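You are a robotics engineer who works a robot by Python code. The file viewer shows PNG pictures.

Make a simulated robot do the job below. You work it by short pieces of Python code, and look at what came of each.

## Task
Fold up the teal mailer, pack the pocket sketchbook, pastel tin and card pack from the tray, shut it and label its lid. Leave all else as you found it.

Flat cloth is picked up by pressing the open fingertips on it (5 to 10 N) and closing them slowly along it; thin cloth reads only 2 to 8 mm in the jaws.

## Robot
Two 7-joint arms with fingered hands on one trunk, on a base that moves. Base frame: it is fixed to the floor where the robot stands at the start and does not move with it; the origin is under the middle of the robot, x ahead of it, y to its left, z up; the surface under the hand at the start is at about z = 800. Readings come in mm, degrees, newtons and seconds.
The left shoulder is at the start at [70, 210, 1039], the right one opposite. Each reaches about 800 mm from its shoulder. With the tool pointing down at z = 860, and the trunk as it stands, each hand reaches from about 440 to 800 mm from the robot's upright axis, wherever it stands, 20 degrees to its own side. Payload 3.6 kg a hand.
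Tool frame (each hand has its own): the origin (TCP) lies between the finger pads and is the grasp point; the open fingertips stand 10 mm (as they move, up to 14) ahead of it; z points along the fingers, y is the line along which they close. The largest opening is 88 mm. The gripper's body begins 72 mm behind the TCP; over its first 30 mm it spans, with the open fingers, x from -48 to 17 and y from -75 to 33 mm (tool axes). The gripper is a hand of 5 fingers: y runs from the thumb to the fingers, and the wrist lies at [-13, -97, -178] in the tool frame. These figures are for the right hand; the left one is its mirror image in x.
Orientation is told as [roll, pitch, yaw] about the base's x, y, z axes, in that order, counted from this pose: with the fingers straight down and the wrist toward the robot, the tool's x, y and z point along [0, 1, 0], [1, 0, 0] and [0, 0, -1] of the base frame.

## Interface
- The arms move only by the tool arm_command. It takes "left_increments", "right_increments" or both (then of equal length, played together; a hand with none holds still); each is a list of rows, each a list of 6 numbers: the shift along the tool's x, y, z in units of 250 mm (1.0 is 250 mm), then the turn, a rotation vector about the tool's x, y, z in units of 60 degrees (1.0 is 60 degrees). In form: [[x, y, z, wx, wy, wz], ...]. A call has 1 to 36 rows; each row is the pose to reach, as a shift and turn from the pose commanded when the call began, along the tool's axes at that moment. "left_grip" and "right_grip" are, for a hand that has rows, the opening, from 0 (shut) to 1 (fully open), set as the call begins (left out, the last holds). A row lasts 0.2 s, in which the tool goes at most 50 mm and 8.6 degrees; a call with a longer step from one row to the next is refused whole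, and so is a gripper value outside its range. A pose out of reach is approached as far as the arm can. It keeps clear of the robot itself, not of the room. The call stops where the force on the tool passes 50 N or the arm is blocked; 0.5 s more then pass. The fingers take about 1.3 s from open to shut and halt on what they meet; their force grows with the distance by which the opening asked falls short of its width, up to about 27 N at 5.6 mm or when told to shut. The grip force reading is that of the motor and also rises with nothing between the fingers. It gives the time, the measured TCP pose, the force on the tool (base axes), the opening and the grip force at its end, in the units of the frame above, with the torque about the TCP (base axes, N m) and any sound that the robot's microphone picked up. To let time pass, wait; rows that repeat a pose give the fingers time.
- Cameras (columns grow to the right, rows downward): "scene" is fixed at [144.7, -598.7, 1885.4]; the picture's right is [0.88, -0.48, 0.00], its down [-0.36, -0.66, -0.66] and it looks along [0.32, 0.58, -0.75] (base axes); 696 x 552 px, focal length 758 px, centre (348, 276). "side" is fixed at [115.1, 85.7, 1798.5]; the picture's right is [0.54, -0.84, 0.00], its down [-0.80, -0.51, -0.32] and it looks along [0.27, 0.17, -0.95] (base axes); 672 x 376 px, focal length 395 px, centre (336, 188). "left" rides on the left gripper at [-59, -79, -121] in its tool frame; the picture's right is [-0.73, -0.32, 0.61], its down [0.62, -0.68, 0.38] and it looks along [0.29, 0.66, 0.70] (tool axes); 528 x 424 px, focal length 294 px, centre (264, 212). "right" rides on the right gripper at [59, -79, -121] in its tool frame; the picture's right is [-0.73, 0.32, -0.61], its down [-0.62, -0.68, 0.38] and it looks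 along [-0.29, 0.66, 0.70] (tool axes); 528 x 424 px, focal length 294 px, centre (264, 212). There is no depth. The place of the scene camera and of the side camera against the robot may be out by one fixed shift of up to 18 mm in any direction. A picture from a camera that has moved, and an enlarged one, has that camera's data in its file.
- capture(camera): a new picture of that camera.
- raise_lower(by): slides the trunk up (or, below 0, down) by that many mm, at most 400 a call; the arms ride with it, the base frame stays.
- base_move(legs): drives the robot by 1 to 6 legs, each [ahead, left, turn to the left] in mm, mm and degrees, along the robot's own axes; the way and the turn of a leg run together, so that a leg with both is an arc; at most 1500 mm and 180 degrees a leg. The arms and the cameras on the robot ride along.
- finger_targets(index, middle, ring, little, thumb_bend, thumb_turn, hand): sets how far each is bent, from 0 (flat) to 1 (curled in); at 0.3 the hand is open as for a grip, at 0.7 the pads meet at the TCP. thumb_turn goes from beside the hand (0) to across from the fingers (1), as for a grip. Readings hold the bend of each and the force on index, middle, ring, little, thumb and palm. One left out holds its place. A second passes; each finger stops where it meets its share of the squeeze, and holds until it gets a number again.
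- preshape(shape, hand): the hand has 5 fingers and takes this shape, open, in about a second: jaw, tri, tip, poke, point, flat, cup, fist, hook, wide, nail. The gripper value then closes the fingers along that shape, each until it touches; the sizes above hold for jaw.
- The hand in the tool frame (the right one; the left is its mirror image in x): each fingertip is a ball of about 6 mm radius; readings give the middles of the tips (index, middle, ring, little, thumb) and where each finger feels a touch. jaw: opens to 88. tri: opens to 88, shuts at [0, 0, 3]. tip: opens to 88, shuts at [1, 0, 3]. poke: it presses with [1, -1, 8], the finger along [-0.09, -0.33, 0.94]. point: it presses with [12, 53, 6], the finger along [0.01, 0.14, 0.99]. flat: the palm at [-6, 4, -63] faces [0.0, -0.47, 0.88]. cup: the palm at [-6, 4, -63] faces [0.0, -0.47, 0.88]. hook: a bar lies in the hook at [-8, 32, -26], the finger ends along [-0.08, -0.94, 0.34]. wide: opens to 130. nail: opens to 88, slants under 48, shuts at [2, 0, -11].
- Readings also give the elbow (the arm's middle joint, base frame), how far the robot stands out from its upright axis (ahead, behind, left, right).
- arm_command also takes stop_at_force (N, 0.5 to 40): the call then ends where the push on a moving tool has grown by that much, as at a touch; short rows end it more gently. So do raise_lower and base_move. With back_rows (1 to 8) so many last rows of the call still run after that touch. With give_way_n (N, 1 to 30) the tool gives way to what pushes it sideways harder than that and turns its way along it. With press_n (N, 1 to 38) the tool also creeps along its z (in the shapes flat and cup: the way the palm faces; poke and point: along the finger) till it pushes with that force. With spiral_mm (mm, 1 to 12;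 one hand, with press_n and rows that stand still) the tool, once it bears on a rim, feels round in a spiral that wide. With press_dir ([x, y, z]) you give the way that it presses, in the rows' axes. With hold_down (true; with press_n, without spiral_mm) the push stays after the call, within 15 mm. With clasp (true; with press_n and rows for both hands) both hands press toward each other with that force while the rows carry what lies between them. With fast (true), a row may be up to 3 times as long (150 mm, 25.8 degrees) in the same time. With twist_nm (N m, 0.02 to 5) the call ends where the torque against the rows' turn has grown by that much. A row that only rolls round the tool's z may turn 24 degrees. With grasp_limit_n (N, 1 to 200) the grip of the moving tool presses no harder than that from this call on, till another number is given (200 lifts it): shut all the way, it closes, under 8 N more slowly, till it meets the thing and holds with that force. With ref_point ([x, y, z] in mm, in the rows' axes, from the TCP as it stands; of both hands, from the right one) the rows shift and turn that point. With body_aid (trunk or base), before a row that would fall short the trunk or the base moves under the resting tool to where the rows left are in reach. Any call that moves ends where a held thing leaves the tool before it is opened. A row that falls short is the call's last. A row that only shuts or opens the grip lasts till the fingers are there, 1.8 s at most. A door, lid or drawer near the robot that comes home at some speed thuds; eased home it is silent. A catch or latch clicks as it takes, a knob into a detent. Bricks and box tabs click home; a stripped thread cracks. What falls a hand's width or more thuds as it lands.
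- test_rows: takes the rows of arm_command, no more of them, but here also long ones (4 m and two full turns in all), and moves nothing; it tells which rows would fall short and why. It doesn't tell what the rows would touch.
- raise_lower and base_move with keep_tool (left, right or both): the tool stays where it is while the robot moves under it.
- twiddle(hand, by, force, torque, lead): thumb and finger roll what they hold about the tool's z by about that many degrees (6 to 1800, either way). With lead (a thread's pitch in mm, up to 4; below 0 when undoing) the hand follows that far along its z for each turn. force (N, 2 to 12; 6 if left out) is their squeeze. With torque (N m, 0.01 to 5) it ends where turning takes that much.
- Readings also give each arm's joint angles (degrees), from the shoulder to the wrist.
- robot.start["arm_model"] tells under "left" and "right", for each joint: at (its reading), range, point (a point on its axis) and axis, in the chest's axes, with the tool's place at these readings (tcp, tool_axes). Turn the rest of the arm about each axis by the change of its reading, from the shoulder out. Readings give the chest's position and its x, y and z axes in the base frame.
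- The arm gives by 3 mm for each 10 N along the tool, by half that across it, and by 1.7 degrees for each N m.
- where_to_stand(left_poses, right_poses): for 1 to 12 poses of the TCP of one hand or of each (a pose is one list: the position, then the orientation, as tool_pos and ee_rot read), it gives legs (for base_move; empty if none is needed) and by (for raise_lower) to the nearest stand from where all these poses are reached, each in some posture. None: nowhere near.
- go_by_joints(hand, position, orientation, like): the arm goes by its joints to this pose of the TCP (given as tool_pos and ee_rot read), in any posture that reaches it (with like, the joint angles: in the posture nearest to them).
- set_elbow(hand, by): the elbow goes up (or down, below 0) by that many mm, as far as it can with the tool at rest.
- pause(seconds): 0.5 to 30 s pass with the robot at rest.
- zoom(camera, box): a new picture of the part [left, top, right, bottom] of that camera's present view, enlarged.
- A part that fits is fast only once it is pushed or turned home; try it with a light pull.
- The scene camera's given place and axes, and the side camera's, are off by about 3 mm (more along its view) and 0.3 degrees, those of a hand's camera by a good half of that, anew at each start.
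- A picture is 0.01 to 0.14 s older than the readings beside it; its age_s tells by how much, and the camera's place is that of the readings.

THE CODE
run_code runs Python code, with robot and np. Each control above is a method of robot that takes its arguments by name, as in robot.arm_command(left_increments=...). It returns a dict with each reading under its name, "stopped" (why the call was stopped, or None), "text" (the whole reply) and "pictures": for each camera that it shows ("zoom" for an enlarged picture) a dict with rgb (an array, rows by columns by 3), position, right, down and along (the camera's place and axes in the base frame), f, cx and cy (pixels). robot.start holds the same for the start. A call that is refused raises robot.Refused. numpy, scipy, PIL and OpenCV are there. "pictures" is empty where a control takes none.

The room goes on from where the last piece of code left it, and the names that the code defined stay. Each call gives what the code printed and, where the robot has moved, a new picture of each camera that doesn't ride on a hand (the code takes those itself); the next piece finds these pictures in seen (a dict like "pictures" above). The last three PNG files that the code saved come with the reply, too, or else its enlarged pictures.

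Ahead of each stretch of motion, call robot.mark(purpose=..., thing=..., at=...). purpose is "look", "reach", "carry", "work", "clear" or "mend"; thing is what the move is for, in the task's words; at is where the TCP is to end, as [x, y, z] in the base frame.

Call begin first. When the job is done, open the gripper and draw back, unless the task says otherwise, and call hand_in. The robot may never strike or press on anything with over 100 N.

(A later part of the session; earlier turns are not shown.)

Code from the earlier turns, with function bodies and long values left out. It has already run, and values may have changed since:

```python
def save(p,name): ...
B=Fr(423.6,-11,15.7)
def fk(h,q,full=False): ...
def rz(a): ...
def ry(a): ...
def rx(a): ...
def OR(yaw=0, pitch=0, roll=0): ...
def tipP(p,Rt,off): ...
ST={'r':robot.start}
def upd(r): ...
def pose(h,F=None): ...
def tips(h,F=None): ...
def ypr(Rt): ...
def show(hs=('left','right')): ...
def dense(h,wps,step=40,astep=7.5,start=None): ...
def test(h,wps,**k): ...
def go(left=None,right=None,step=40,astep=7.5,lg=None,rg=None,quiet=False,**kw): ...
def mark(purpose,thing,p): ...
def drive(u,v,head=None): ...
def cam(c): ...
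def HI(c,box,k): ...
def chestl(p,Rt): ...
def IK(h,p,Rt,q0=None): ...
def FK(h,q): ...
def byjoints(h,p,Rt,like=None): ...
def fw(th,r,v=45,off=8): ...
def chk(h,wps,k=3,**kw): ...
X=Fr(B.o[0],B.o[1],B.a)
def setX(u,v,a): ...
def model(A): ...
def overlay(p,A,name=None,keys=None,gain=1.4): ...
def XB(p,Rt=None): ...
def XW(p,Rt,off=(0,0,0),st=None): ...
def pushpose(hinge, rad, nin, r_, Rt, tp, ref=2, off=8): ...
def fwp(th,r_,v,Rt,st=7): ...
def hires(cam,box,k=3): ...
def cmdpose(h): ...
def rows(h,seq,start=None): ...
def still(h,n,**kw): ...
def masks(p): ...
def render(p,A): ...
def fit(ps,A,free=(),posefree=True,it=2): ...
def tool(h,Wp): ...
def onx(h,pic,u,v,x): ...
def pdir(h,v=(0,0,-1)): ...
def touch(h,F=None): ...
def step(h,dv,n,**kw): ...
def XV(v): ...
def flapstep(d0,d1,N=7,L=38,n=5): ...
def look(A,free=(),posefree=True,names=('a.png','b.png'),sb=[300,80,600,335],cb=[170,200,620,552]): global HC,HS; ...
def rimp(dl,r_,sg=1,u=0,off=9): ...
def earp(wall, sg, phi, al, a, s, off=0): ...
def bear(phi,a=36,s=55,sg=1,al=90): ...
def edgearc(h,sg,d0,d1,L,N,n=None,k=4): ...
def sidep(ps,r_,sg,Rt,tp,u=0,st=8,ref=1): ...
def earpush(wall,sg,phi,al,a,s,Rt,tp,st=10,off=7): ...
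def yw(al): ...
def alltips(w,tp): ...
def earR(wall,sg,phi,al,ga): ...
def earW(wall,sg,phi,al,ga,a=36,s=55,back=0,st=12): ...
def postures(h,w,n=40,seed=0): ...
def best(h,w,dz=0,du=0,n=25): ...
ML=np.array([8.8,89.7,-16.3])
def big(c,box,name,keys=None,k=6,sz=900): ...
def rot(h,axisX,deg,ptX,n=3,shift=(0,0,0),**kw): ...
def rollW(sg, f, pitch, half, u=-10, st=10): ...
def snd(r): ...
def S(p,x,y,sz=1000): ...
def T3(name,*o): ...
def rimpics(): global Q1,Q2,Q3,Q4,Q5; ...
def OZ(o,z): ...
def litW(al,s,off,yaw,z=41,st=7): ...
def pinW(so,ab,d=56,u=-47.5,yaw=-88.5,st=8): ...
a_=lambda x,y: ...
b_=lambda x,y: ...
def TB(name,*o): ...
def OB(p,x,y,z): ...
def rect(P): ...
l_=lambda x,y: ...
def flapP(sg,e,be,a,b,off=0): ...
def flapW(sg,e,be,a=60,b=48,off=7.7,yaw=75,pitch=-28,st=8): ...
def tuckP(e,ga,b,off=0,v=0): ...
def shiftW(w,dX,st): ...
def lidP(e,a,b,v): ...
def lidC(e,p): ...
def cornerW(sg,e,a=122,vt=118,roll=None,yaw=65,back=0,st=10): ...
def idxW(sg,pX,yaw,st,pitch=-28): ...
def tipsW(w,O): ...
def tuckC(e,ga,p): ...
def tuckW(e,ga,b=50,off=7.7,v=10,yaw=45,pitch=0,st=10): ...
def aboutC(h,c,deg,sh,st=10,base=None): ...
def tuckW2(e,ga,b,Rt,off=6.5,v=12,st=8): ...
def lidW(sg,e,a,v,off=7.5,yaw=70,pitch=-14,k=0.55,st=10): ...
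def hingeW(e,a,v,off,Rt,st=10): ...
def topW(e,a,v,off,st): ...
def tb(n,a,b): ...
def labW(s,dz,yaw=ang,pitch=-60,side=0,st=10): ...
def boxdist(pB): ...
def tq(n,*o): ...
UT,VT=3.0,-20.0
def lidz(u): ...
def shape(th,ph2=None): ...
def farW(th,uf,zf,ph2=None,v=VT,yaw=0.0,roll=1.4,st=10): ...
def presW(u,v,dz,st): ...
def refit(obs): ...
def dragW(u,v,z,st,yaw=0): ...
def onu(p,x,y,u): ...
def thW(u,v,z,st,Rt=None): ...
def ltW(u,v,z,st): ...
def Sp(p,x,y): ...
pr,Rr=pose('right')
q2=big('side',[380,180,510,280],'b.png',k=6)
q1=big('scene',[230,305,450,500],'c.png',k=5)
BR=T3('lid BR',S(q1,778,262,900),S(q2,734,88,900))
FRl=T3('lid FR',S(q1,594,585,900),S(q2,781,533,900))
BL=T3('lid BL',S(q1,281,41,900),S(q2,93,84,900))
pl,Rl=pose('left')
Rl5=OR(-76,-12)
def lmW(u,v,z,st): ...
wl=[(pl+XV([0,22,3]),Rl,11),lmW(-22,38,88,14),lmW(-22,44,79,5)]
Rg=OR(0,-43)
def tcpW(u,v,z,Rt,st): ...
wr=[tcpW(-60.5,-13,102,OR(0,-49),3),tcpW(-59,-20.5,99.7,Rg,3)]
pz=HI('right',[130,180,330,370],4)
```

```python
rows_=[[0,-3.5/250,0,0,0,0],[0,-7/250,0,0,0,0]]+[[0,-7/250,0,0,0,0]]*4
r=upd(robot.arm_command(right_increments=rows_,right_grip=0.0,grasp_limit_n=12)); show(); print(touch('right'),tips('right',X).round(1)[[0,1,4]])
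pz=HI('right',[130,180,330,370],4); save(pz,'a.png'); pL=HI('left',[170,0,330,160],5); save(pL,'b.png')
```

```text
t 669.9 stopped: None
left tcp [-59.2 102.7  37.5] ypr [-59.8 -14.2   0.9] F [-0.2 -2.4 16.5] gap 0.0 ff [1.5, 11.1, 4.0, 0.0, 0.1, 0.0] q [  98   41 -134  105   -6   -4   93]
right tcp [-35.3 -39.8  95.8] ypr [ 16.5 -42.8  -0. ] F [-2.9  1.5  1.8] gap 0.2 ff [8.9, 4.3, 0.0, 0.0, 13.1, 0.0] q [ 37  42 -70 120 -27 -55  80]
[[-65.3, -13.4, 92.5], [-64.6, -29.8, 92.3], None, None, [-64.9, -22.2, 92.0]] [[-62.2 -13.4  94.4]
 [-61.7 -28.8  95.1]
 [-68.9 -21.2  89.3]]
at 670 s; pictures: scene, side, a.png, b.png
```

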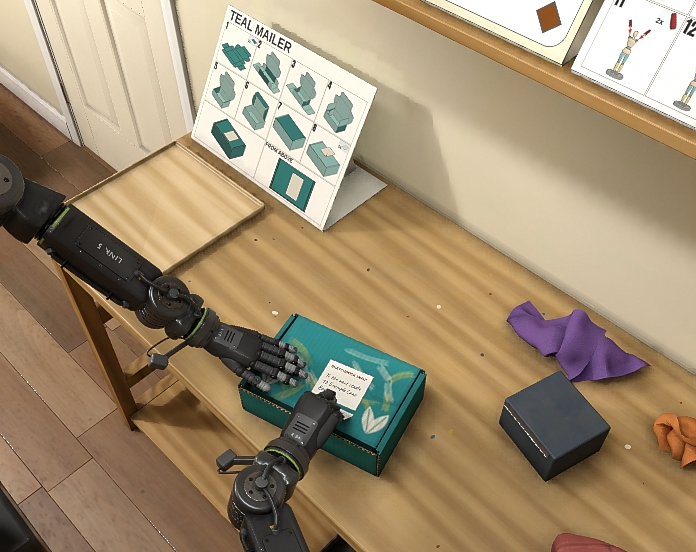

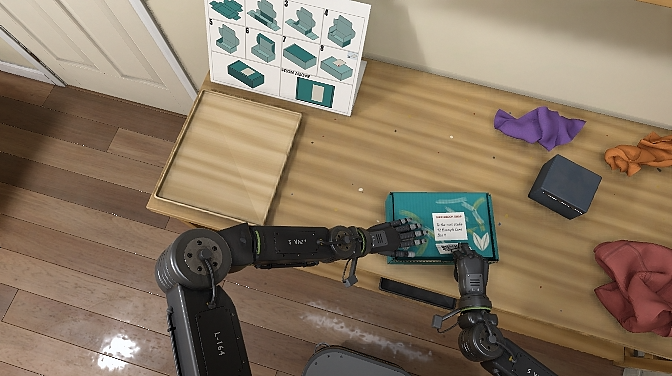

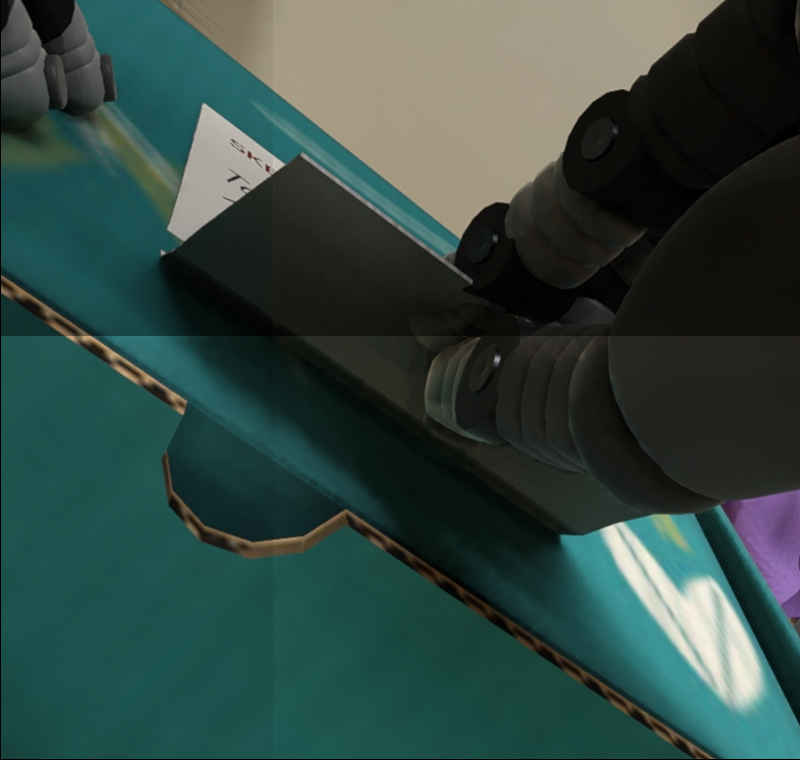

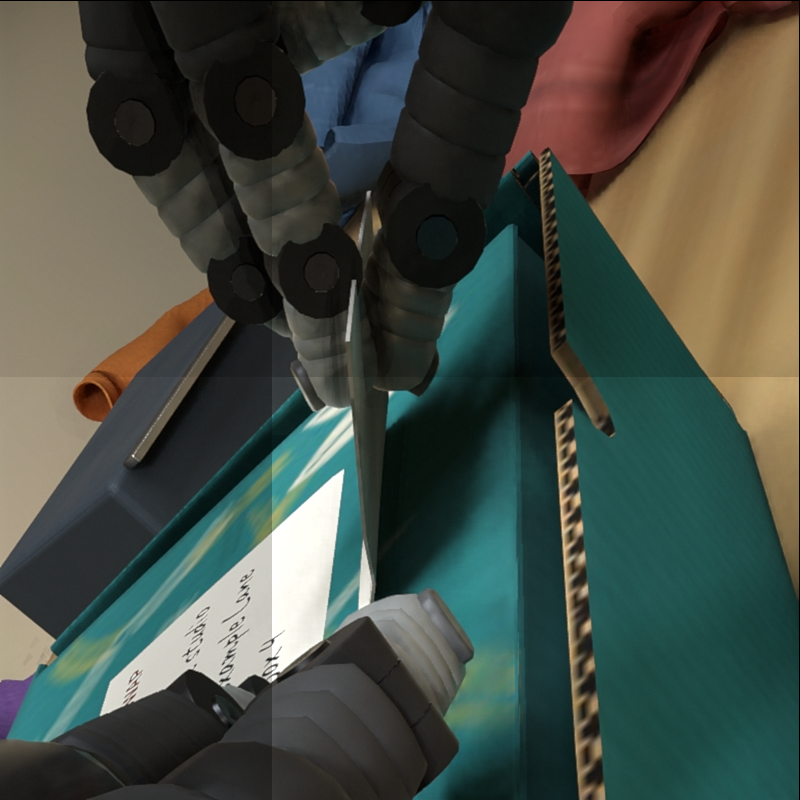

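```python
pr,Rr=pose('right')
def arc(ps): ps=np.radians(ps); return np.array([38*(1-np.cos(ps)),0,38*np.sin(ps)])
W=[(pr+XV(arc(a)),Rr,3) for a in (10,20,30,40,47)]
mark('mend','label',W[-1][0])
r=go(right=W,stop_at_force=12); snd(r); show(('left',)); print(touch('right'))
pz=HI('right',[110,160,330,370],4); save(pz,'a.png'); pL=HI('left',[130,0,330,170],4); save(pL,'b.png'); q1=big('scene',[280,330,420,470],'c.png',k=6)
```

```text
t 673.4 stopped: None
right tcp [-23.  -36.2 123.7] ypr [ 16.5 -42.8  -0. ] F [-2.2  2.6 -0.2] gap 0.2 ff [9.1, 3.6, 0.0, 0.1, 13.1, 0.0] q [ 41  41 -69 120 -21 -56  76]
SOUND: []
t 673.4 stopped: None
left tcp [-59.1 102.8  37.8] ypr [-59.8 -14.3   0.9] F [ 1.2 -2.2 16.5] gap 0.0 ff [0.3, 12.5, 3.7, 0.1, 0.0, 0.1] q [  97   41 -134  105   -6   -4   93]
[[-52.5, -13.9, 120.7], [-51.3, -29.3, 120.6], None, None, [-52.2, -21.7, 120.5]]
at 673 s; pictures: scene, side, a.png, b.png, c.png
```

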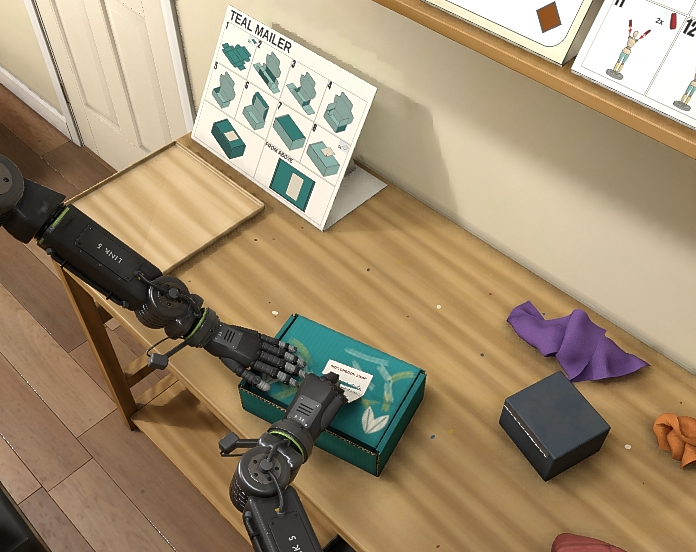

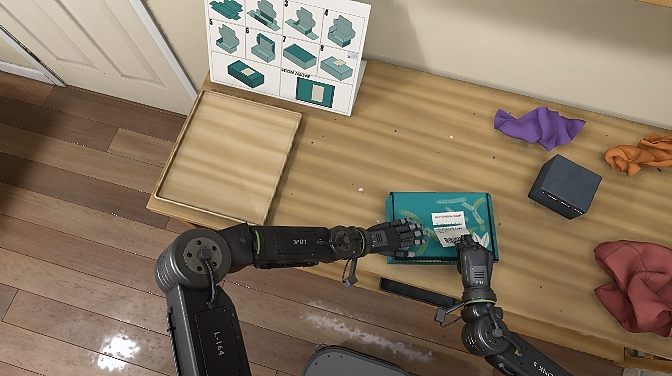

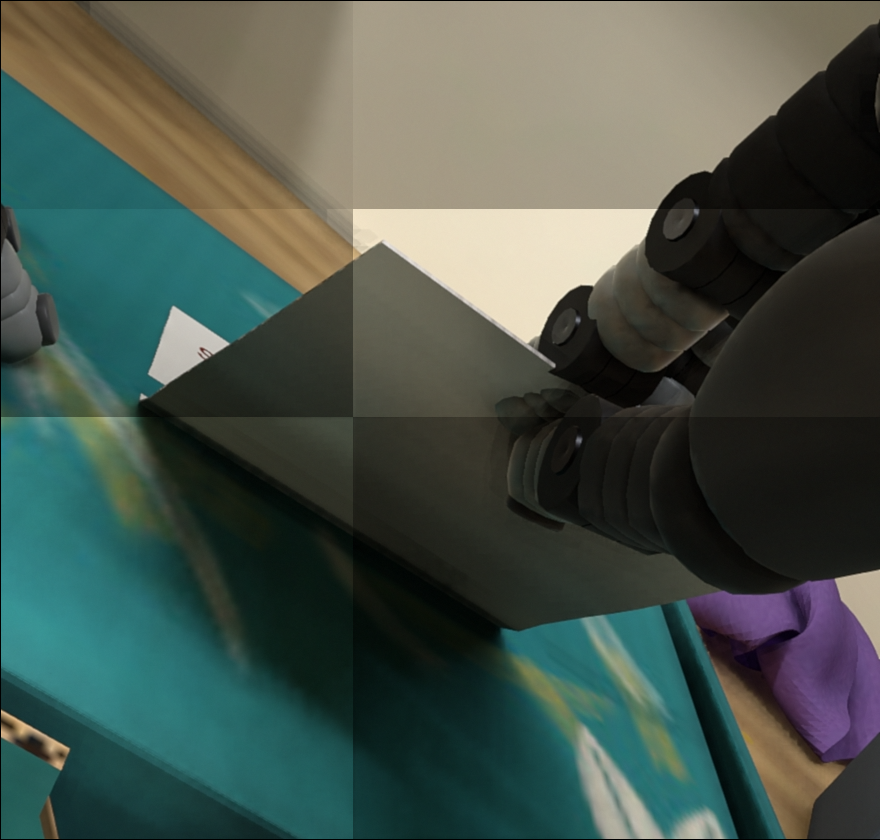

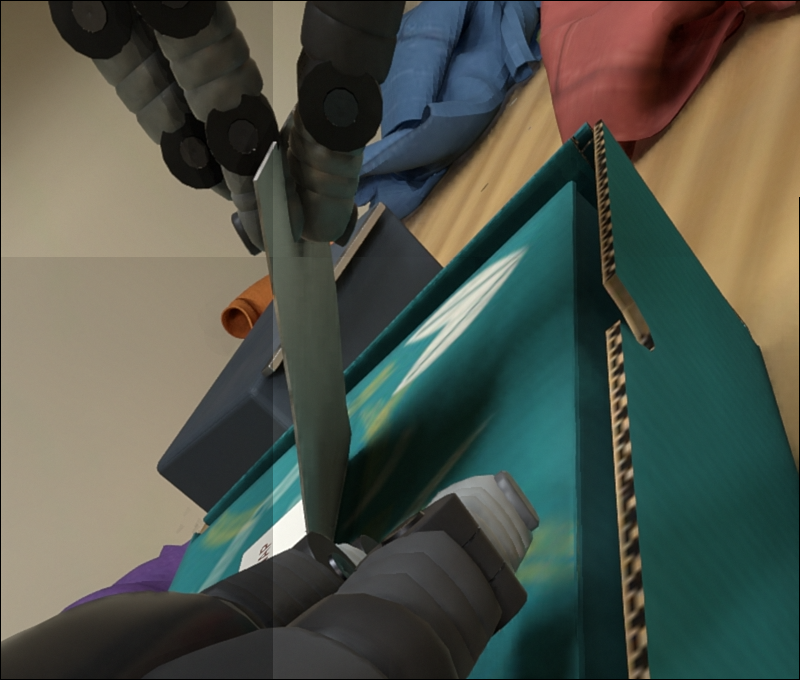

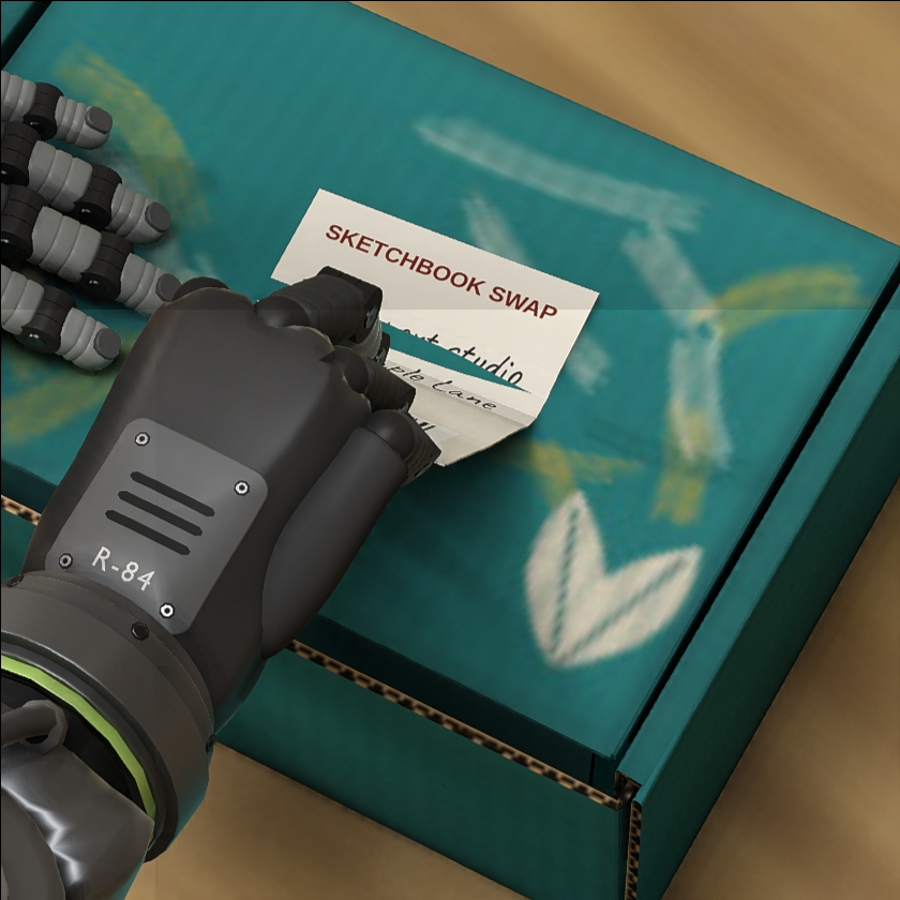

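```python
import inspect
ps=big('side',[380,180,510,280],'a.png'); pc=big('scene',[230,305,450,500],'b.png'); pr=big('right',[60,100,400,400],'c.png',k=3)
print(pose('right',X)[0],pose('left',X)[0]); print(touch('right'),touch('left')); print(tips('right',X).round(1)); print(tips('left',X).round(1))
print(VT, ML, ST['r']['text'])
```

```text
[-52.97489357 -21.42676464 123.7       ] [-48.30340154 122.17249428  37.8       ]
[[-52.5, -13.9, 120.7], [-51.3, -29.3, 120.6], None, None, [-52.2, -21.7, 120.5]] [[-40.5, 48.0, 73.2], [-20.1, 43.6, 73.9], [-3.3, 56.3, 74.0], None, None]
[[-50.5 -14.3 123. ]
 [-48.8 -28.8 123. ]
 [-92.5 -42.5 161.2]
 [-97.  -52.8 164.4]
 [-56.  -21.2 117.2]]
[[-40.8  48.4  78.1]
 [-19.9  43.8  76. ]
 [ -5.   56.7  76.5]
 [  9.1  79.   84.4]
 [-72.9  79.   88.5]]
-20.0 [  8.8  89.7 -16.3] clock: 673.4
left_tool_pos: [339.1, 73.1, 837.8]
left_ee_rot: [0.9, -14.3, -44.1]
left_wrist_force: [1.8, -1.8, 16.5]
left_still pressing with: 16
left_wrist_torque: [-0.69, -1.05, -0.07]
left_finger_gap: 0.0
left_finger_force: 0.0
left_shape: flat
left_bend: [0.0, 0.0, 0.0, 0.0, 0.7, 0.0]
left_finger forces: [0.3, 12.5, 3.7, 0.1, 0.0, 0.1]
left_fingertips: [[-9.9, 81.1, -21.1], [9.2, 89.8, -16.4], [26.8, 81.2, -18.8], [46.0, 65.4, -30.7], [-33.5, 47.5, -40.7]]
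left_touch: [[-9.8, 80.4, -16.2], [8.9, 89.4, -14.3], [28.3, 81.3, -16.2], -, -]
left_joint angles: [97.4, 40.7, -133.5, 104.7, -6.2, -3.5, 93.2]
left_elbow: [73.8, 322.8, 1167.8]
right_tool_pos: [411.5, -51.0, 923.7]
right_ee_rot: [0.0, -42.8, 32.2]
right_wrist_force: [-2.8, 1.9, -0.2]
right_wrist_torque: [0.03, 0.02, -0.02]
right_finger_gap: 0.2
right_finger_force: 11.7
right_shape: tri
right_bend: [0.7, 0.71, 1.0, 1.0, 0.7, 1.0]
right_finger forces: [9.1, 3.6, 0.0, 0.1, 13.1, 0.0]
right_fingertips: [[7.1, 1.3, 2.2], [-7.4, 2.6, 3.3], [-21.0, -3.5, -54.4], [-31.3, -4.7, -59.8], [0.2, -6.6, 2.7]]
right_touch: [[7.5, -1.7, 2.5], [-7.9, -0.9, 3.4], -, -, [-0.3, -1.6, 2.9]]
right_joint angles: [41.4, 40.9, -69.1, 120.5, -21.1, -56.5, 76.4]
right_elbow: [215.4, -453.1, 978.7]
right joints allow a turn about the tool's z of: [60.0, -290.0]
trunk travel left (down, up): [-694.0, 246.0]
robot x, y, heading: [-123.9, -141.6, 15.9]
stands out: [580.0, 267.0, 473.0, 461.0]
chest position: [-124.5, -142.4, 1158.3]
chest axes: [[0.9624, 0.2715, -0.0001], [-0.2715, 0.9624, -0.0003], [0.0, 0.0003, 1.0]]
at 673 s; pictures: a.png, b.png, c.png
```

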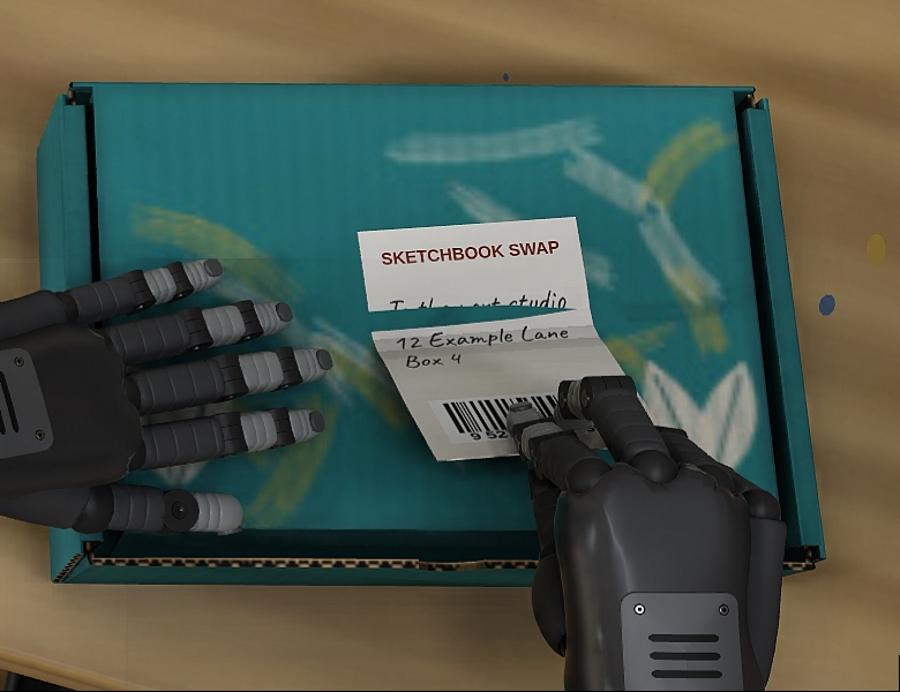

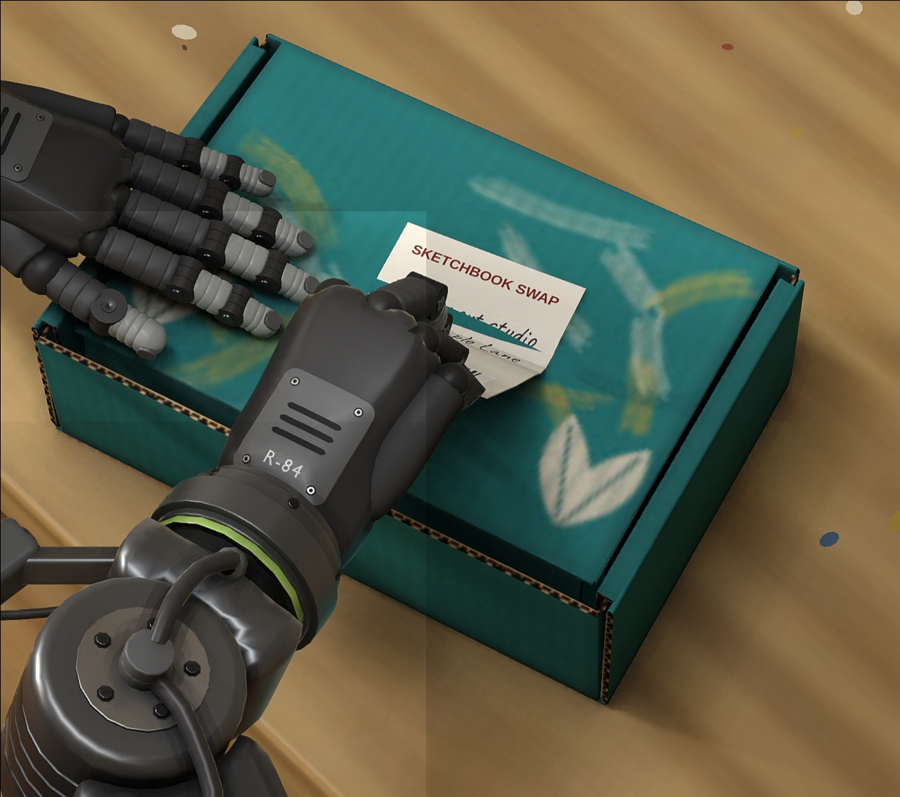

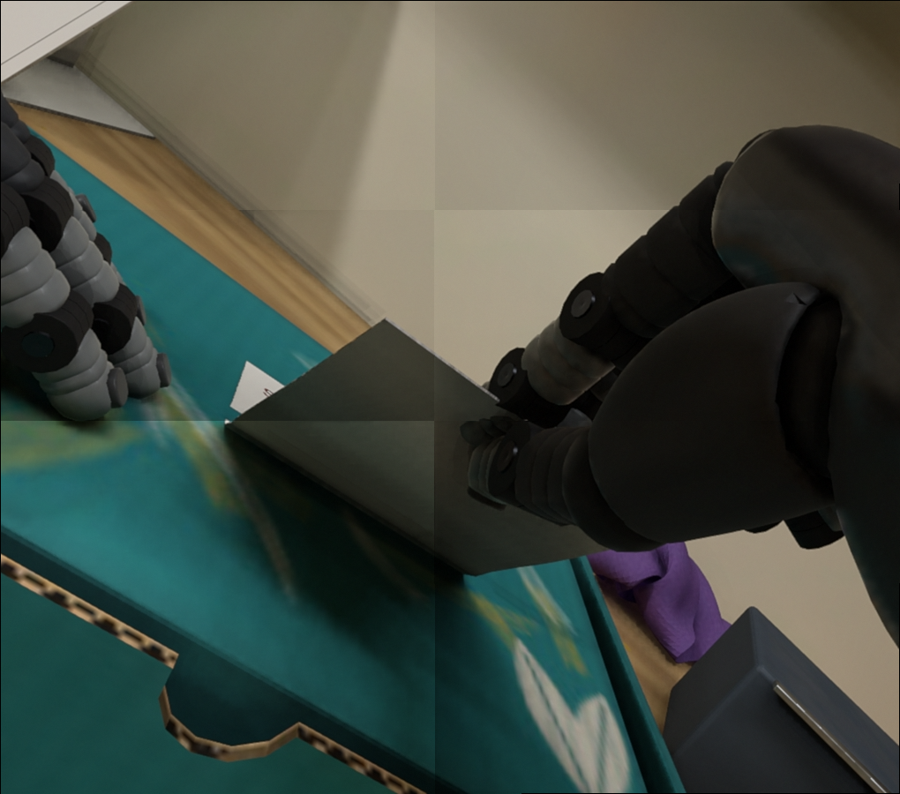

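```python
p0,R0r=pose('right',X)
Rt=OR(0,-43)
W=[XB(p0+arc(a),Rt)+(4,) for a in (10,20,30,40,47)]
mark('mend','label',W[-1][0])
r=go(right=W,stop_at_force=12)
print(touch('right'),touch('left'))
ps=big('side',[380,180,510,280],'a.png'); pc=big('scene',[230,305,450,500],'b.png'); pr=big('right',[60,100,400,400],'c.png',k=3)
```

```text
t 676.0 stopped: None
right tcp [-10.3 -33.3 151.7] ypr [ 16.3 -43.3   0.2] F [-0.   0.3 -0.5] gap 0.2 ff [6.9, 5.8, 0.0, 0.0, 12.5, 0.1] q [ 45  40 -68 121 -16 -58  74]
[[-39.6, -15.9, 148.0], [-36.6, -30.0, 149.1], None, None, [-38.8, -22.2, 149.5]] [[-40.6, 47.5, 72.1], [-19.8, 44.3, 73.1], [-3.7, 55.8, 72.9], None, None]
at 676 s; pictures: scene, side, a.png, b.png, c.png
```

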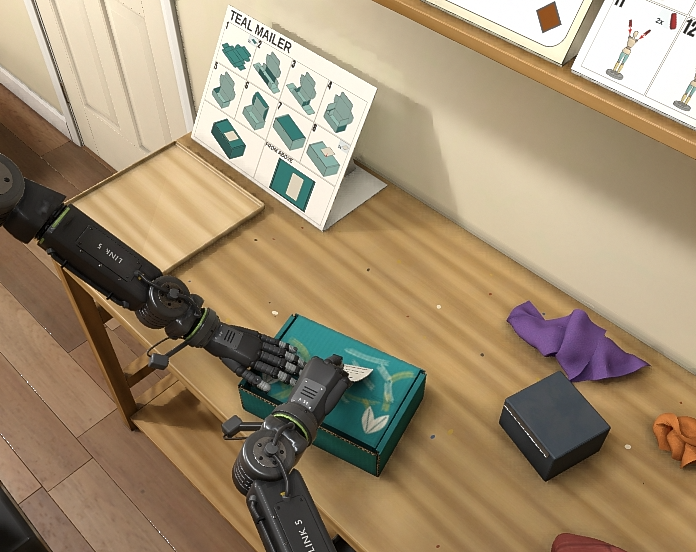

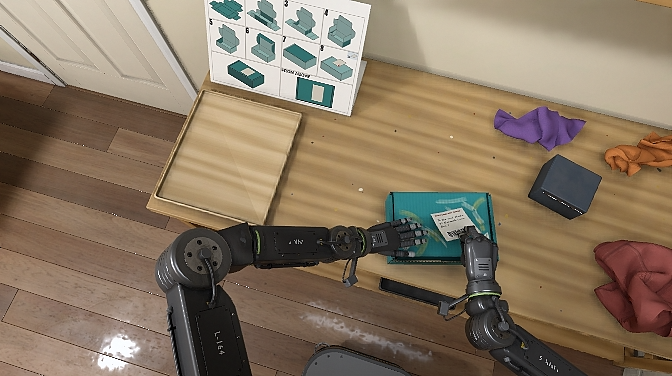

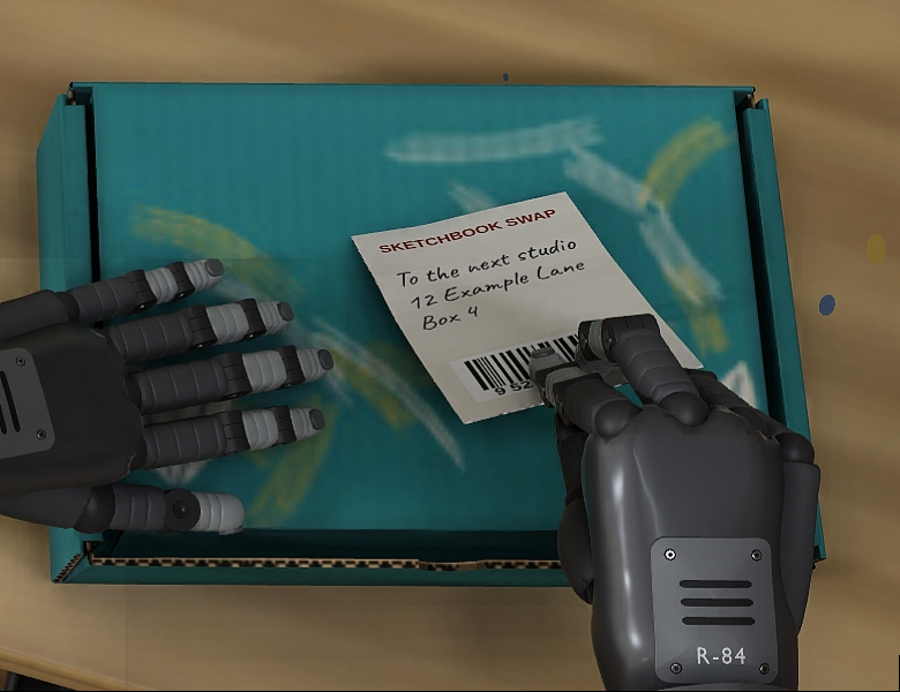

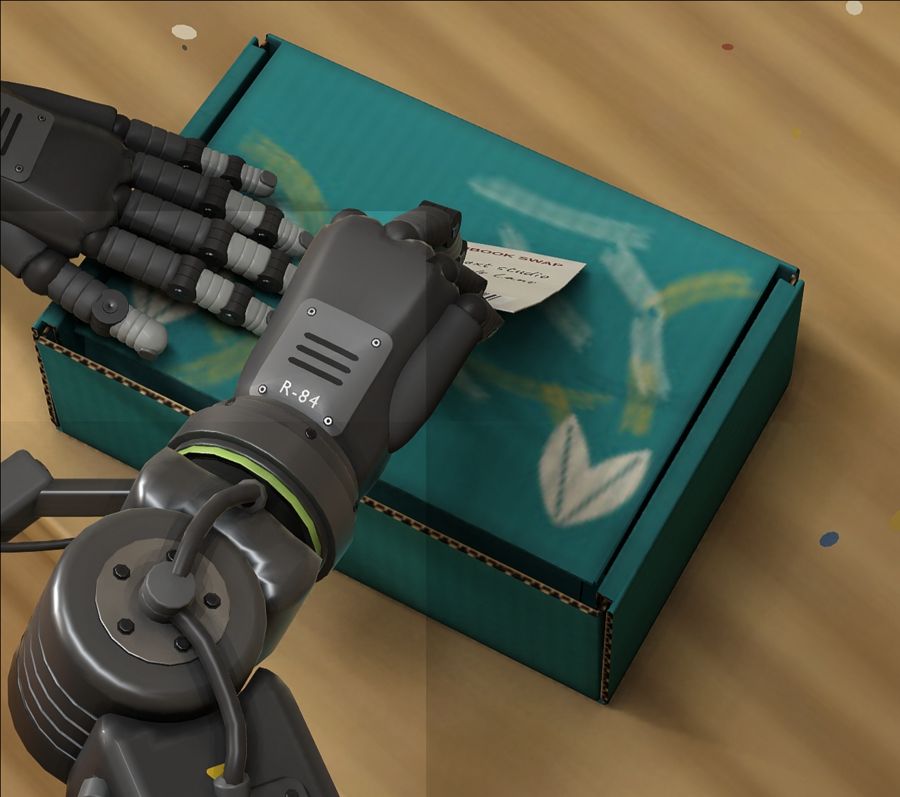

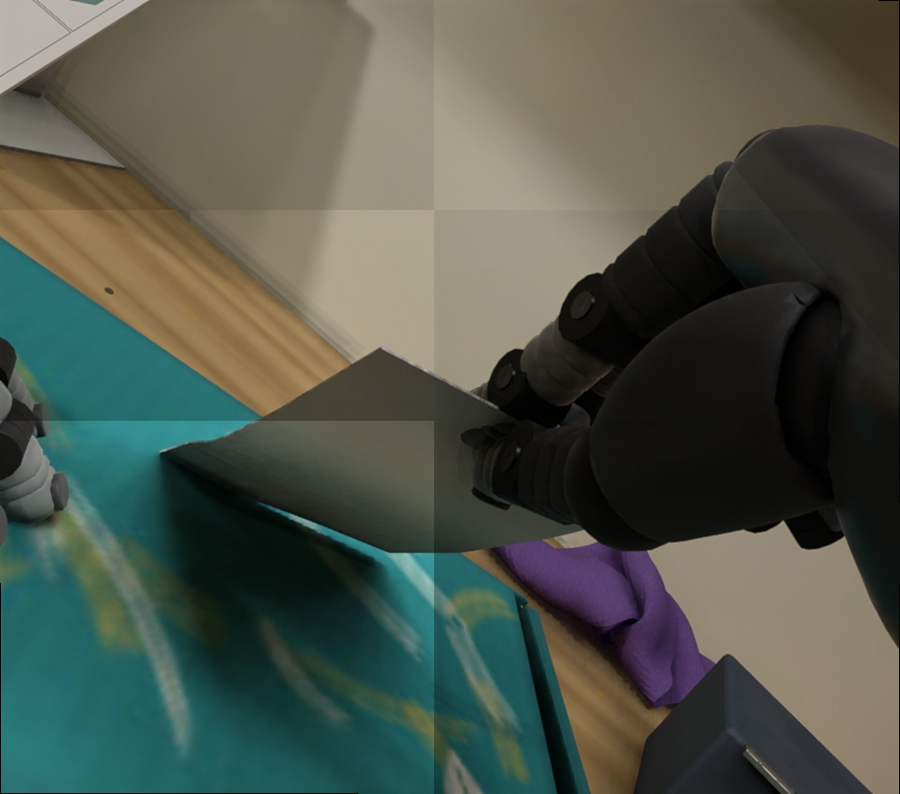

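```python
pl=big('left',[100,0,400,230],'d.png',k=3)
fl=T3('far-left',S(ps,351,236,900),S(pr,161,454,900))
fr=T3('far-right',S(ps,566,192,900),S(pc,586,263,900))
nl=T3('near-left',S(ps,463,423,900),S(pr,380,347,900))
print(np.linalg.norm(fl-fr),np.linalg.norm(fl-nl))
```

```text
far-left [26.2 25.2 74.6] [0.4 0.4]
far-right [ 41.  -49.2  79.7] [0.2 0.2]
near-left [-55.5  14.3 154.3] [0.3 0.3]
75.95586602039924 114.68628186342255
at 676 s; pictures: d.png
```

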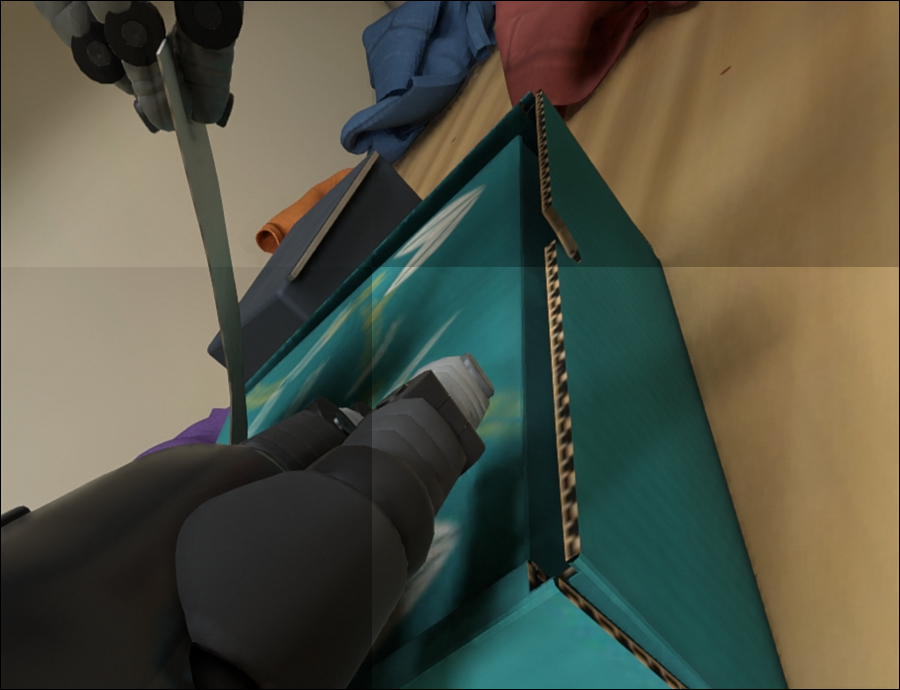

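```python
p0,Rr=pose('right',X)
e2=(fl-fr)/np.linalg.norm(fl-fr); e1=(fl-nl); e1-=e2*(e1@e2); e1/=np.linalg.norm(e1)
e2t=Rr.T@e2; e1t=Rr.T@e1; print(e1t.round(3),e2t.round(3))
nc=Rr.T@(nl-38.25*e2-p0); print('near centre in tool',nc.round(1))
# front leaf direction: through near centre and the pinch (y~-1.6 at z~3)
def labframe(e2t,nc,e1t):
    e1t=e1t-e2t*(e1t@e2t); e1t/=np.linalg.norm(e1t)
    return np.c_[e1t,e2t,np.cross(e1t,e2t)],nc
LF=labframe(e2t,nc,np.array([0.09,-0.03,0.995]))
def labW(ph1,ph2,uf,zf,v=-20.0,st=10,yaw=0.0,roll=0.0):
    a,b=np.radians(ph1),np.radians(ph2)
    Rlab=rz(yaw)@rx(roll)@np.c_[[np.cos(a),0,-np.sin(a)],[0,1,0],[np.sin(a),0,np.cos(a)]]
    near=np.array([uf-76.3*np.cos(b)-38.2*np.cos(a),v,zf+76.3*np.sin(b)+38.2*np.sin(a)])
    Rt=Rlab@LF[0].T
    return XB(near-Rt@LF[1],Rt)+(st,)
W=[XB(p0+np.array([3,0,16]),Rr)+(8,),labW(33,48,45,lidz(45)+20),labW(21,38,57.5,lidz(58)+16)]
for w in W: print(X.l(B.w(w[0])).round(1), w[1].round(2).tolist())
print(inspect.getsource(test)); print(test(right=W))
```

```text
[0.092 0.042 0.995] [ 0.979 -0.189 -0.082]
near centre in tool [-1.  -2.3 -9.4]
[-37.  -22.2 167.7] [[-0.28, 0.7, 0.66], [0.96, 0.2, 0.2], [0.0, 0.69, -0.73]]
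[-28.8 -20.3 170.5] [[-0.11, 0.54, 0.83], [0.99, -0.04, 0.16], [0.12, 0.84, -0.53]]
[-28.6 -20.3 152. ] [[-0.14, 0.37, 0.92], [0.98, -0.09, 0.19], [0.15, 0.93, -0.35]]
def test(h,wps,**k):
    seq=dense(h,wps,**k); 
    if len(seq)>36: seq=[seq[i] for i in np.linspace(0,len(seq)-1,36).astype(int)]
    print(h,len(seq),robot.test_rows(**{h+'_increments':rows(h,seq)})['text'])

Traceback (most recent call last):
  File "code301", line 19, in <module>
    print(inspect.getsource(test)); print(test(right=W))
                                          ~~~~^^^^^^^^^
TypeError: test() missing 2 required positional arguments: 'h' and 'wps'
at 676 s; pictures: none, as the robot has not moved
```

```python
test('right',W)
mark('carry','label',W[-1][0])
r=go(right=W,stop_at_force=8)
print(touch('right'),touch('left'))
ps=big('side',[380,180,510,280],'a.png'); pc=big('scene',[230,305,450,500],'b.png'); pr=big('right',[60,100,400,400],'c.png',k=3)
```

```text
right 8 every row is in reach
right fingertips at the last pose, as now bent (base frame): [[431.0, -29.0, 952.0], [438.0, -41.0, 953.0], [391.0, -79.0, 964.0], [392.0, -90.0, 963.0], [432.0, -36.0, 946.0]]
t 678.7 stopped: None
right tcp [ -0.3 -26.5 151. ] ypr [-13.3 -67.9  22.9] F [-0.5  0.2 -0.8] gap 0.2 ff [7.4, 6.4, 0.0, 0.0, 13.5, 0.0] q [ 34  31 -68 108 -66 -62 106]
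[[-25.2, -11.0, 148.0], [-25.3, -25.4, 149.1], None, None, [-25.8, -18.2, 149.2]] [[-40.9, 49.8, 73.5], [-20.1, 43.8, 73.8], [-4.5, 55.7, 73.7], None, None]
at 679 s; pictures: scene, side, a.png, b.png, c.png
```

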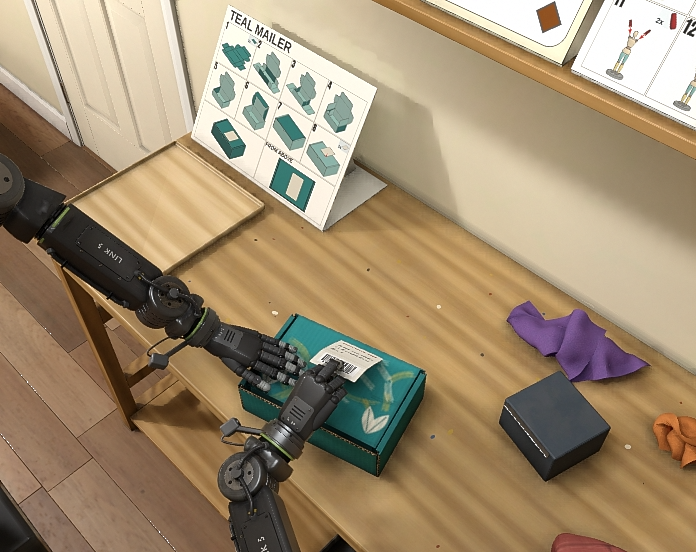

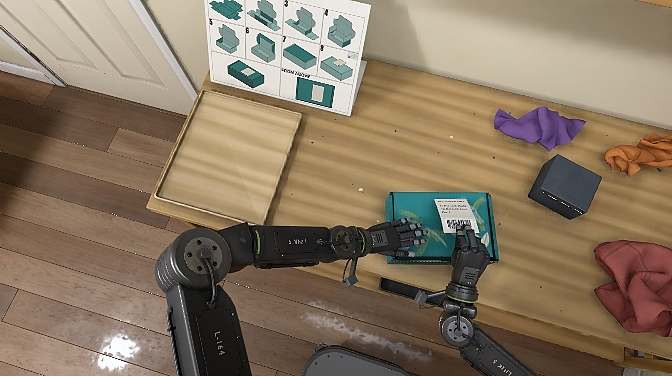

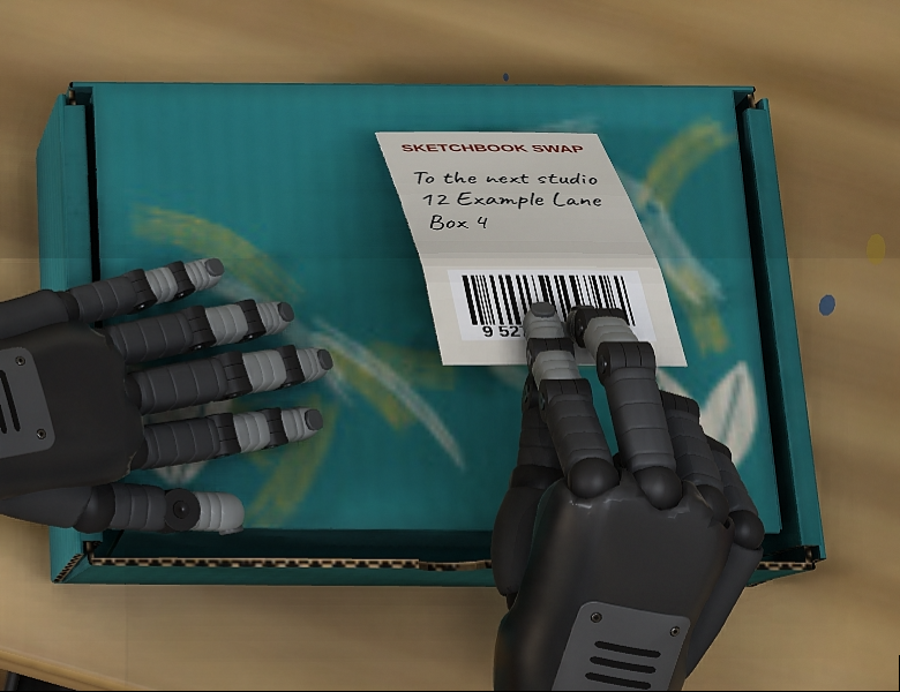

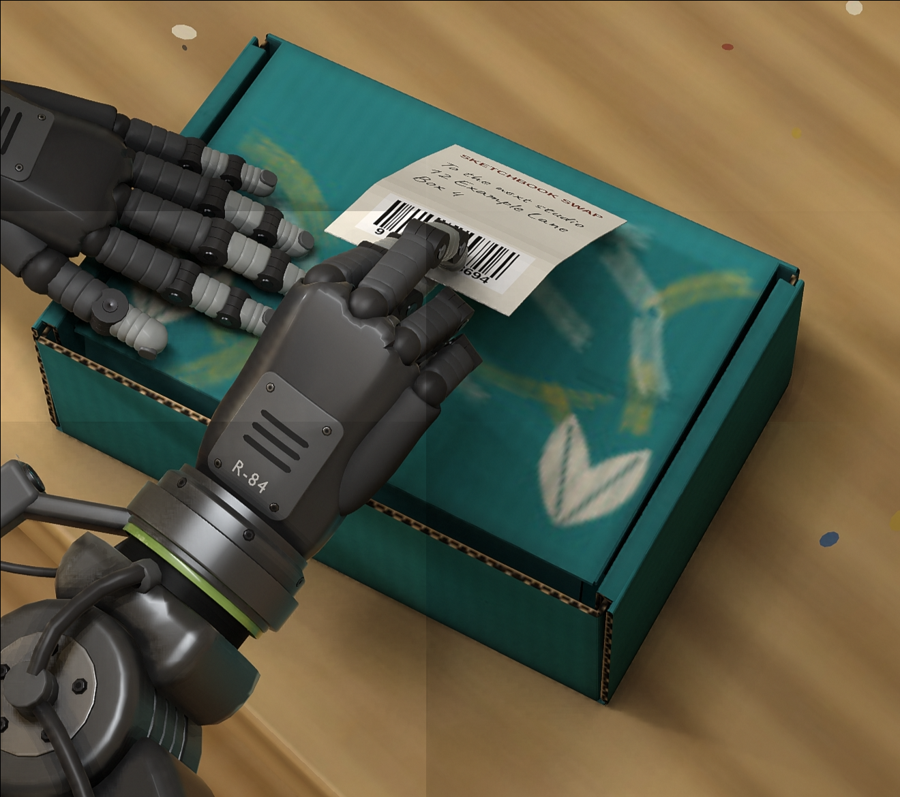

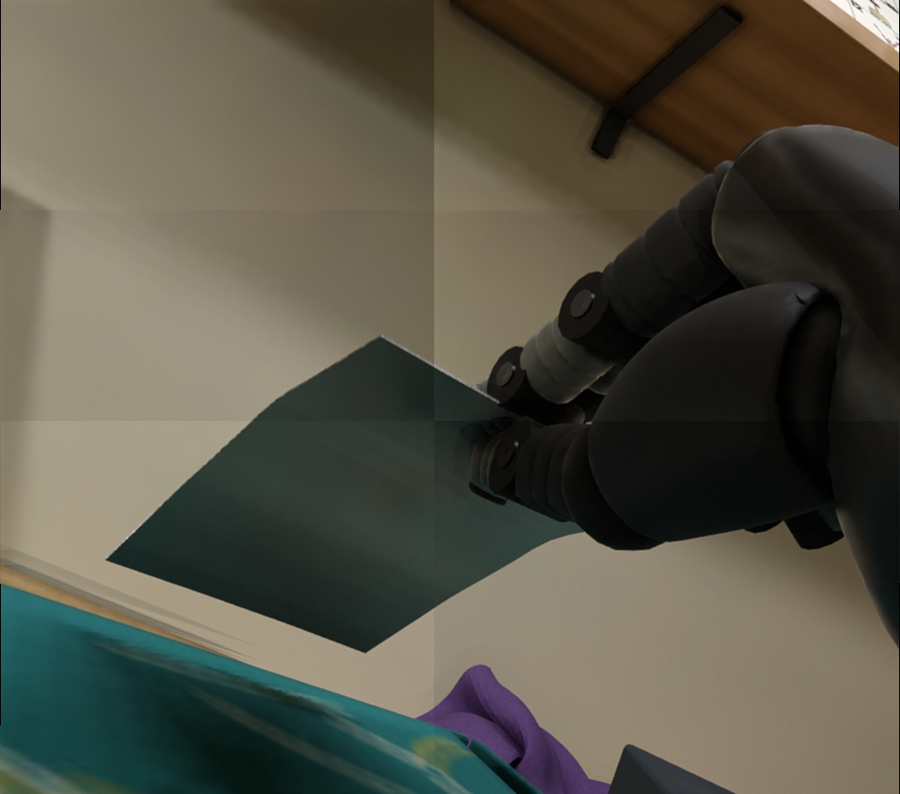

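```python
fl=T3('far-left',S(ps,375,132,900),S(pc,455,145,900),S(pr,106,560,900))
fr=T3('far-right',S(ps,597,133.5,900),S(pc,627,220,900),S(pr,366,652,900))
nl=T3('near-left',S(ps,443,365,900),S(pc,325,232,900),S(pr,380,335,900))
nr=T3('near-right',S(ps,688,366,900),S(pc,510,316,900))
kl=T3('kink-left',S(ps,419,254,900),S(pc,381,178,900),S(pr,272,403,900))
kr=T3('kink-right',S(ps,655,256,900),S(pc,560,262,900))
print(np.linalg.norm(fl-fr),np.linalg.norm(nl-nr),np.linalg.norm(nl-kl),np.linalg.norm(kl-fl))
T3('lid far-left',S(ps,92,84,900),S(pc,277,39,900)); T3('lid far-right',S(ps,735,88,900),S(pc,780,264,900)); T3('lid near-right',S(ps,780,533,900),S(pc,594,584,900))
```

```text
far-left [57.6 18.3 93.2] [1.2 0.8 1. ]
far-right [ 57.6 -57.8  94.3] [0.6 0.3 0.5]
near-left [-37.8  18.5 154.1] [1.  0.8 0.6]
near-right [-36.9 -57.8 153.4] [0.2 0.2]
kink-left [  1.8  18.4 139.2] [1.8 0.8 1.5]
kink-right [  2.9 -57.3 136. ] [0.6 0.6]
76.077561494114 76.30852524362523 42.276974091795026 72.33658730713037
lid far-left [ 79.7 114.6  76.6] [1.2 1.2]
lid far-right [  80.7 -114.2   75.1] [0.6 0.6]
lid near-right [ -75.2 -113.7   69.6] [0.4 0.4]
at 679 s; pictures: none, as the robot has not moved
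```

```python
seq=[(21,38,76),(22,31,75.3),(23,25,75.3),(25,19,75.3),(28,13,75.3),(31,7.5,75.3),(33,4.5,75.3)]
W=[labW(a,b,57.5,z,v=-20.2,st=6) for a,b,z in seq]
for w in W: print(X.l(B.w(w[0])).round(1))
test('right',W)
mark('carry','label',W[-1][0])
r=go(right=W,stop_at_force=5)
print(touch('right'),touch('left'))
ps=big('side',[380,180,510,280],'a.png'); pc=big('scene',[230,305,450,500],'b.png'); pr=big('right',[60,100,400,400],'c.png',k=3)
```

```text
[-28.6 -20.5 135.7]
[-33.7 -20.5 127.8]
[-37.2 -20.5 121.2]
[-39.7 -20.5 114.7]
[-41.1 -20.5 108.3]
[-41.5 -20.5 102.3]
[-41.3 -20.5  99.2]
right 13 every row is in reach
right fingertips at the last pose, as now bent (base frame): [[421.0, -37.0, 901.0], [428.0, -48.0, 900.0], [385.0, -85.0, 923.0], [385.0, -96.0, 923.0], [420.0, -44.0, 894.0]]
t 682.2 stopped: None
right tcp [-11.2 -33.9 100.4] ypr [ -3.7 -56.9  12.4] F [-0.7 -0.5  0.4] gap 0.2 ff [7.8, 5.8, 0.0, 0.0, 13.7, 0.1] q [ 31  32 -68 110 -54 -61  98]
[[-38.2, -15.7, 98.8], [-39.0, -28.7, 98.4], None, None, [-38.3, -21.8, 97.6]] [[-38.3, 46.9, 72.5], [-18.5, 43.7, 72.9], [-1.5, 55.3, 73.1], None, None]
at 682 s; pictures: scene, side, a.png, b.png, c.png
```

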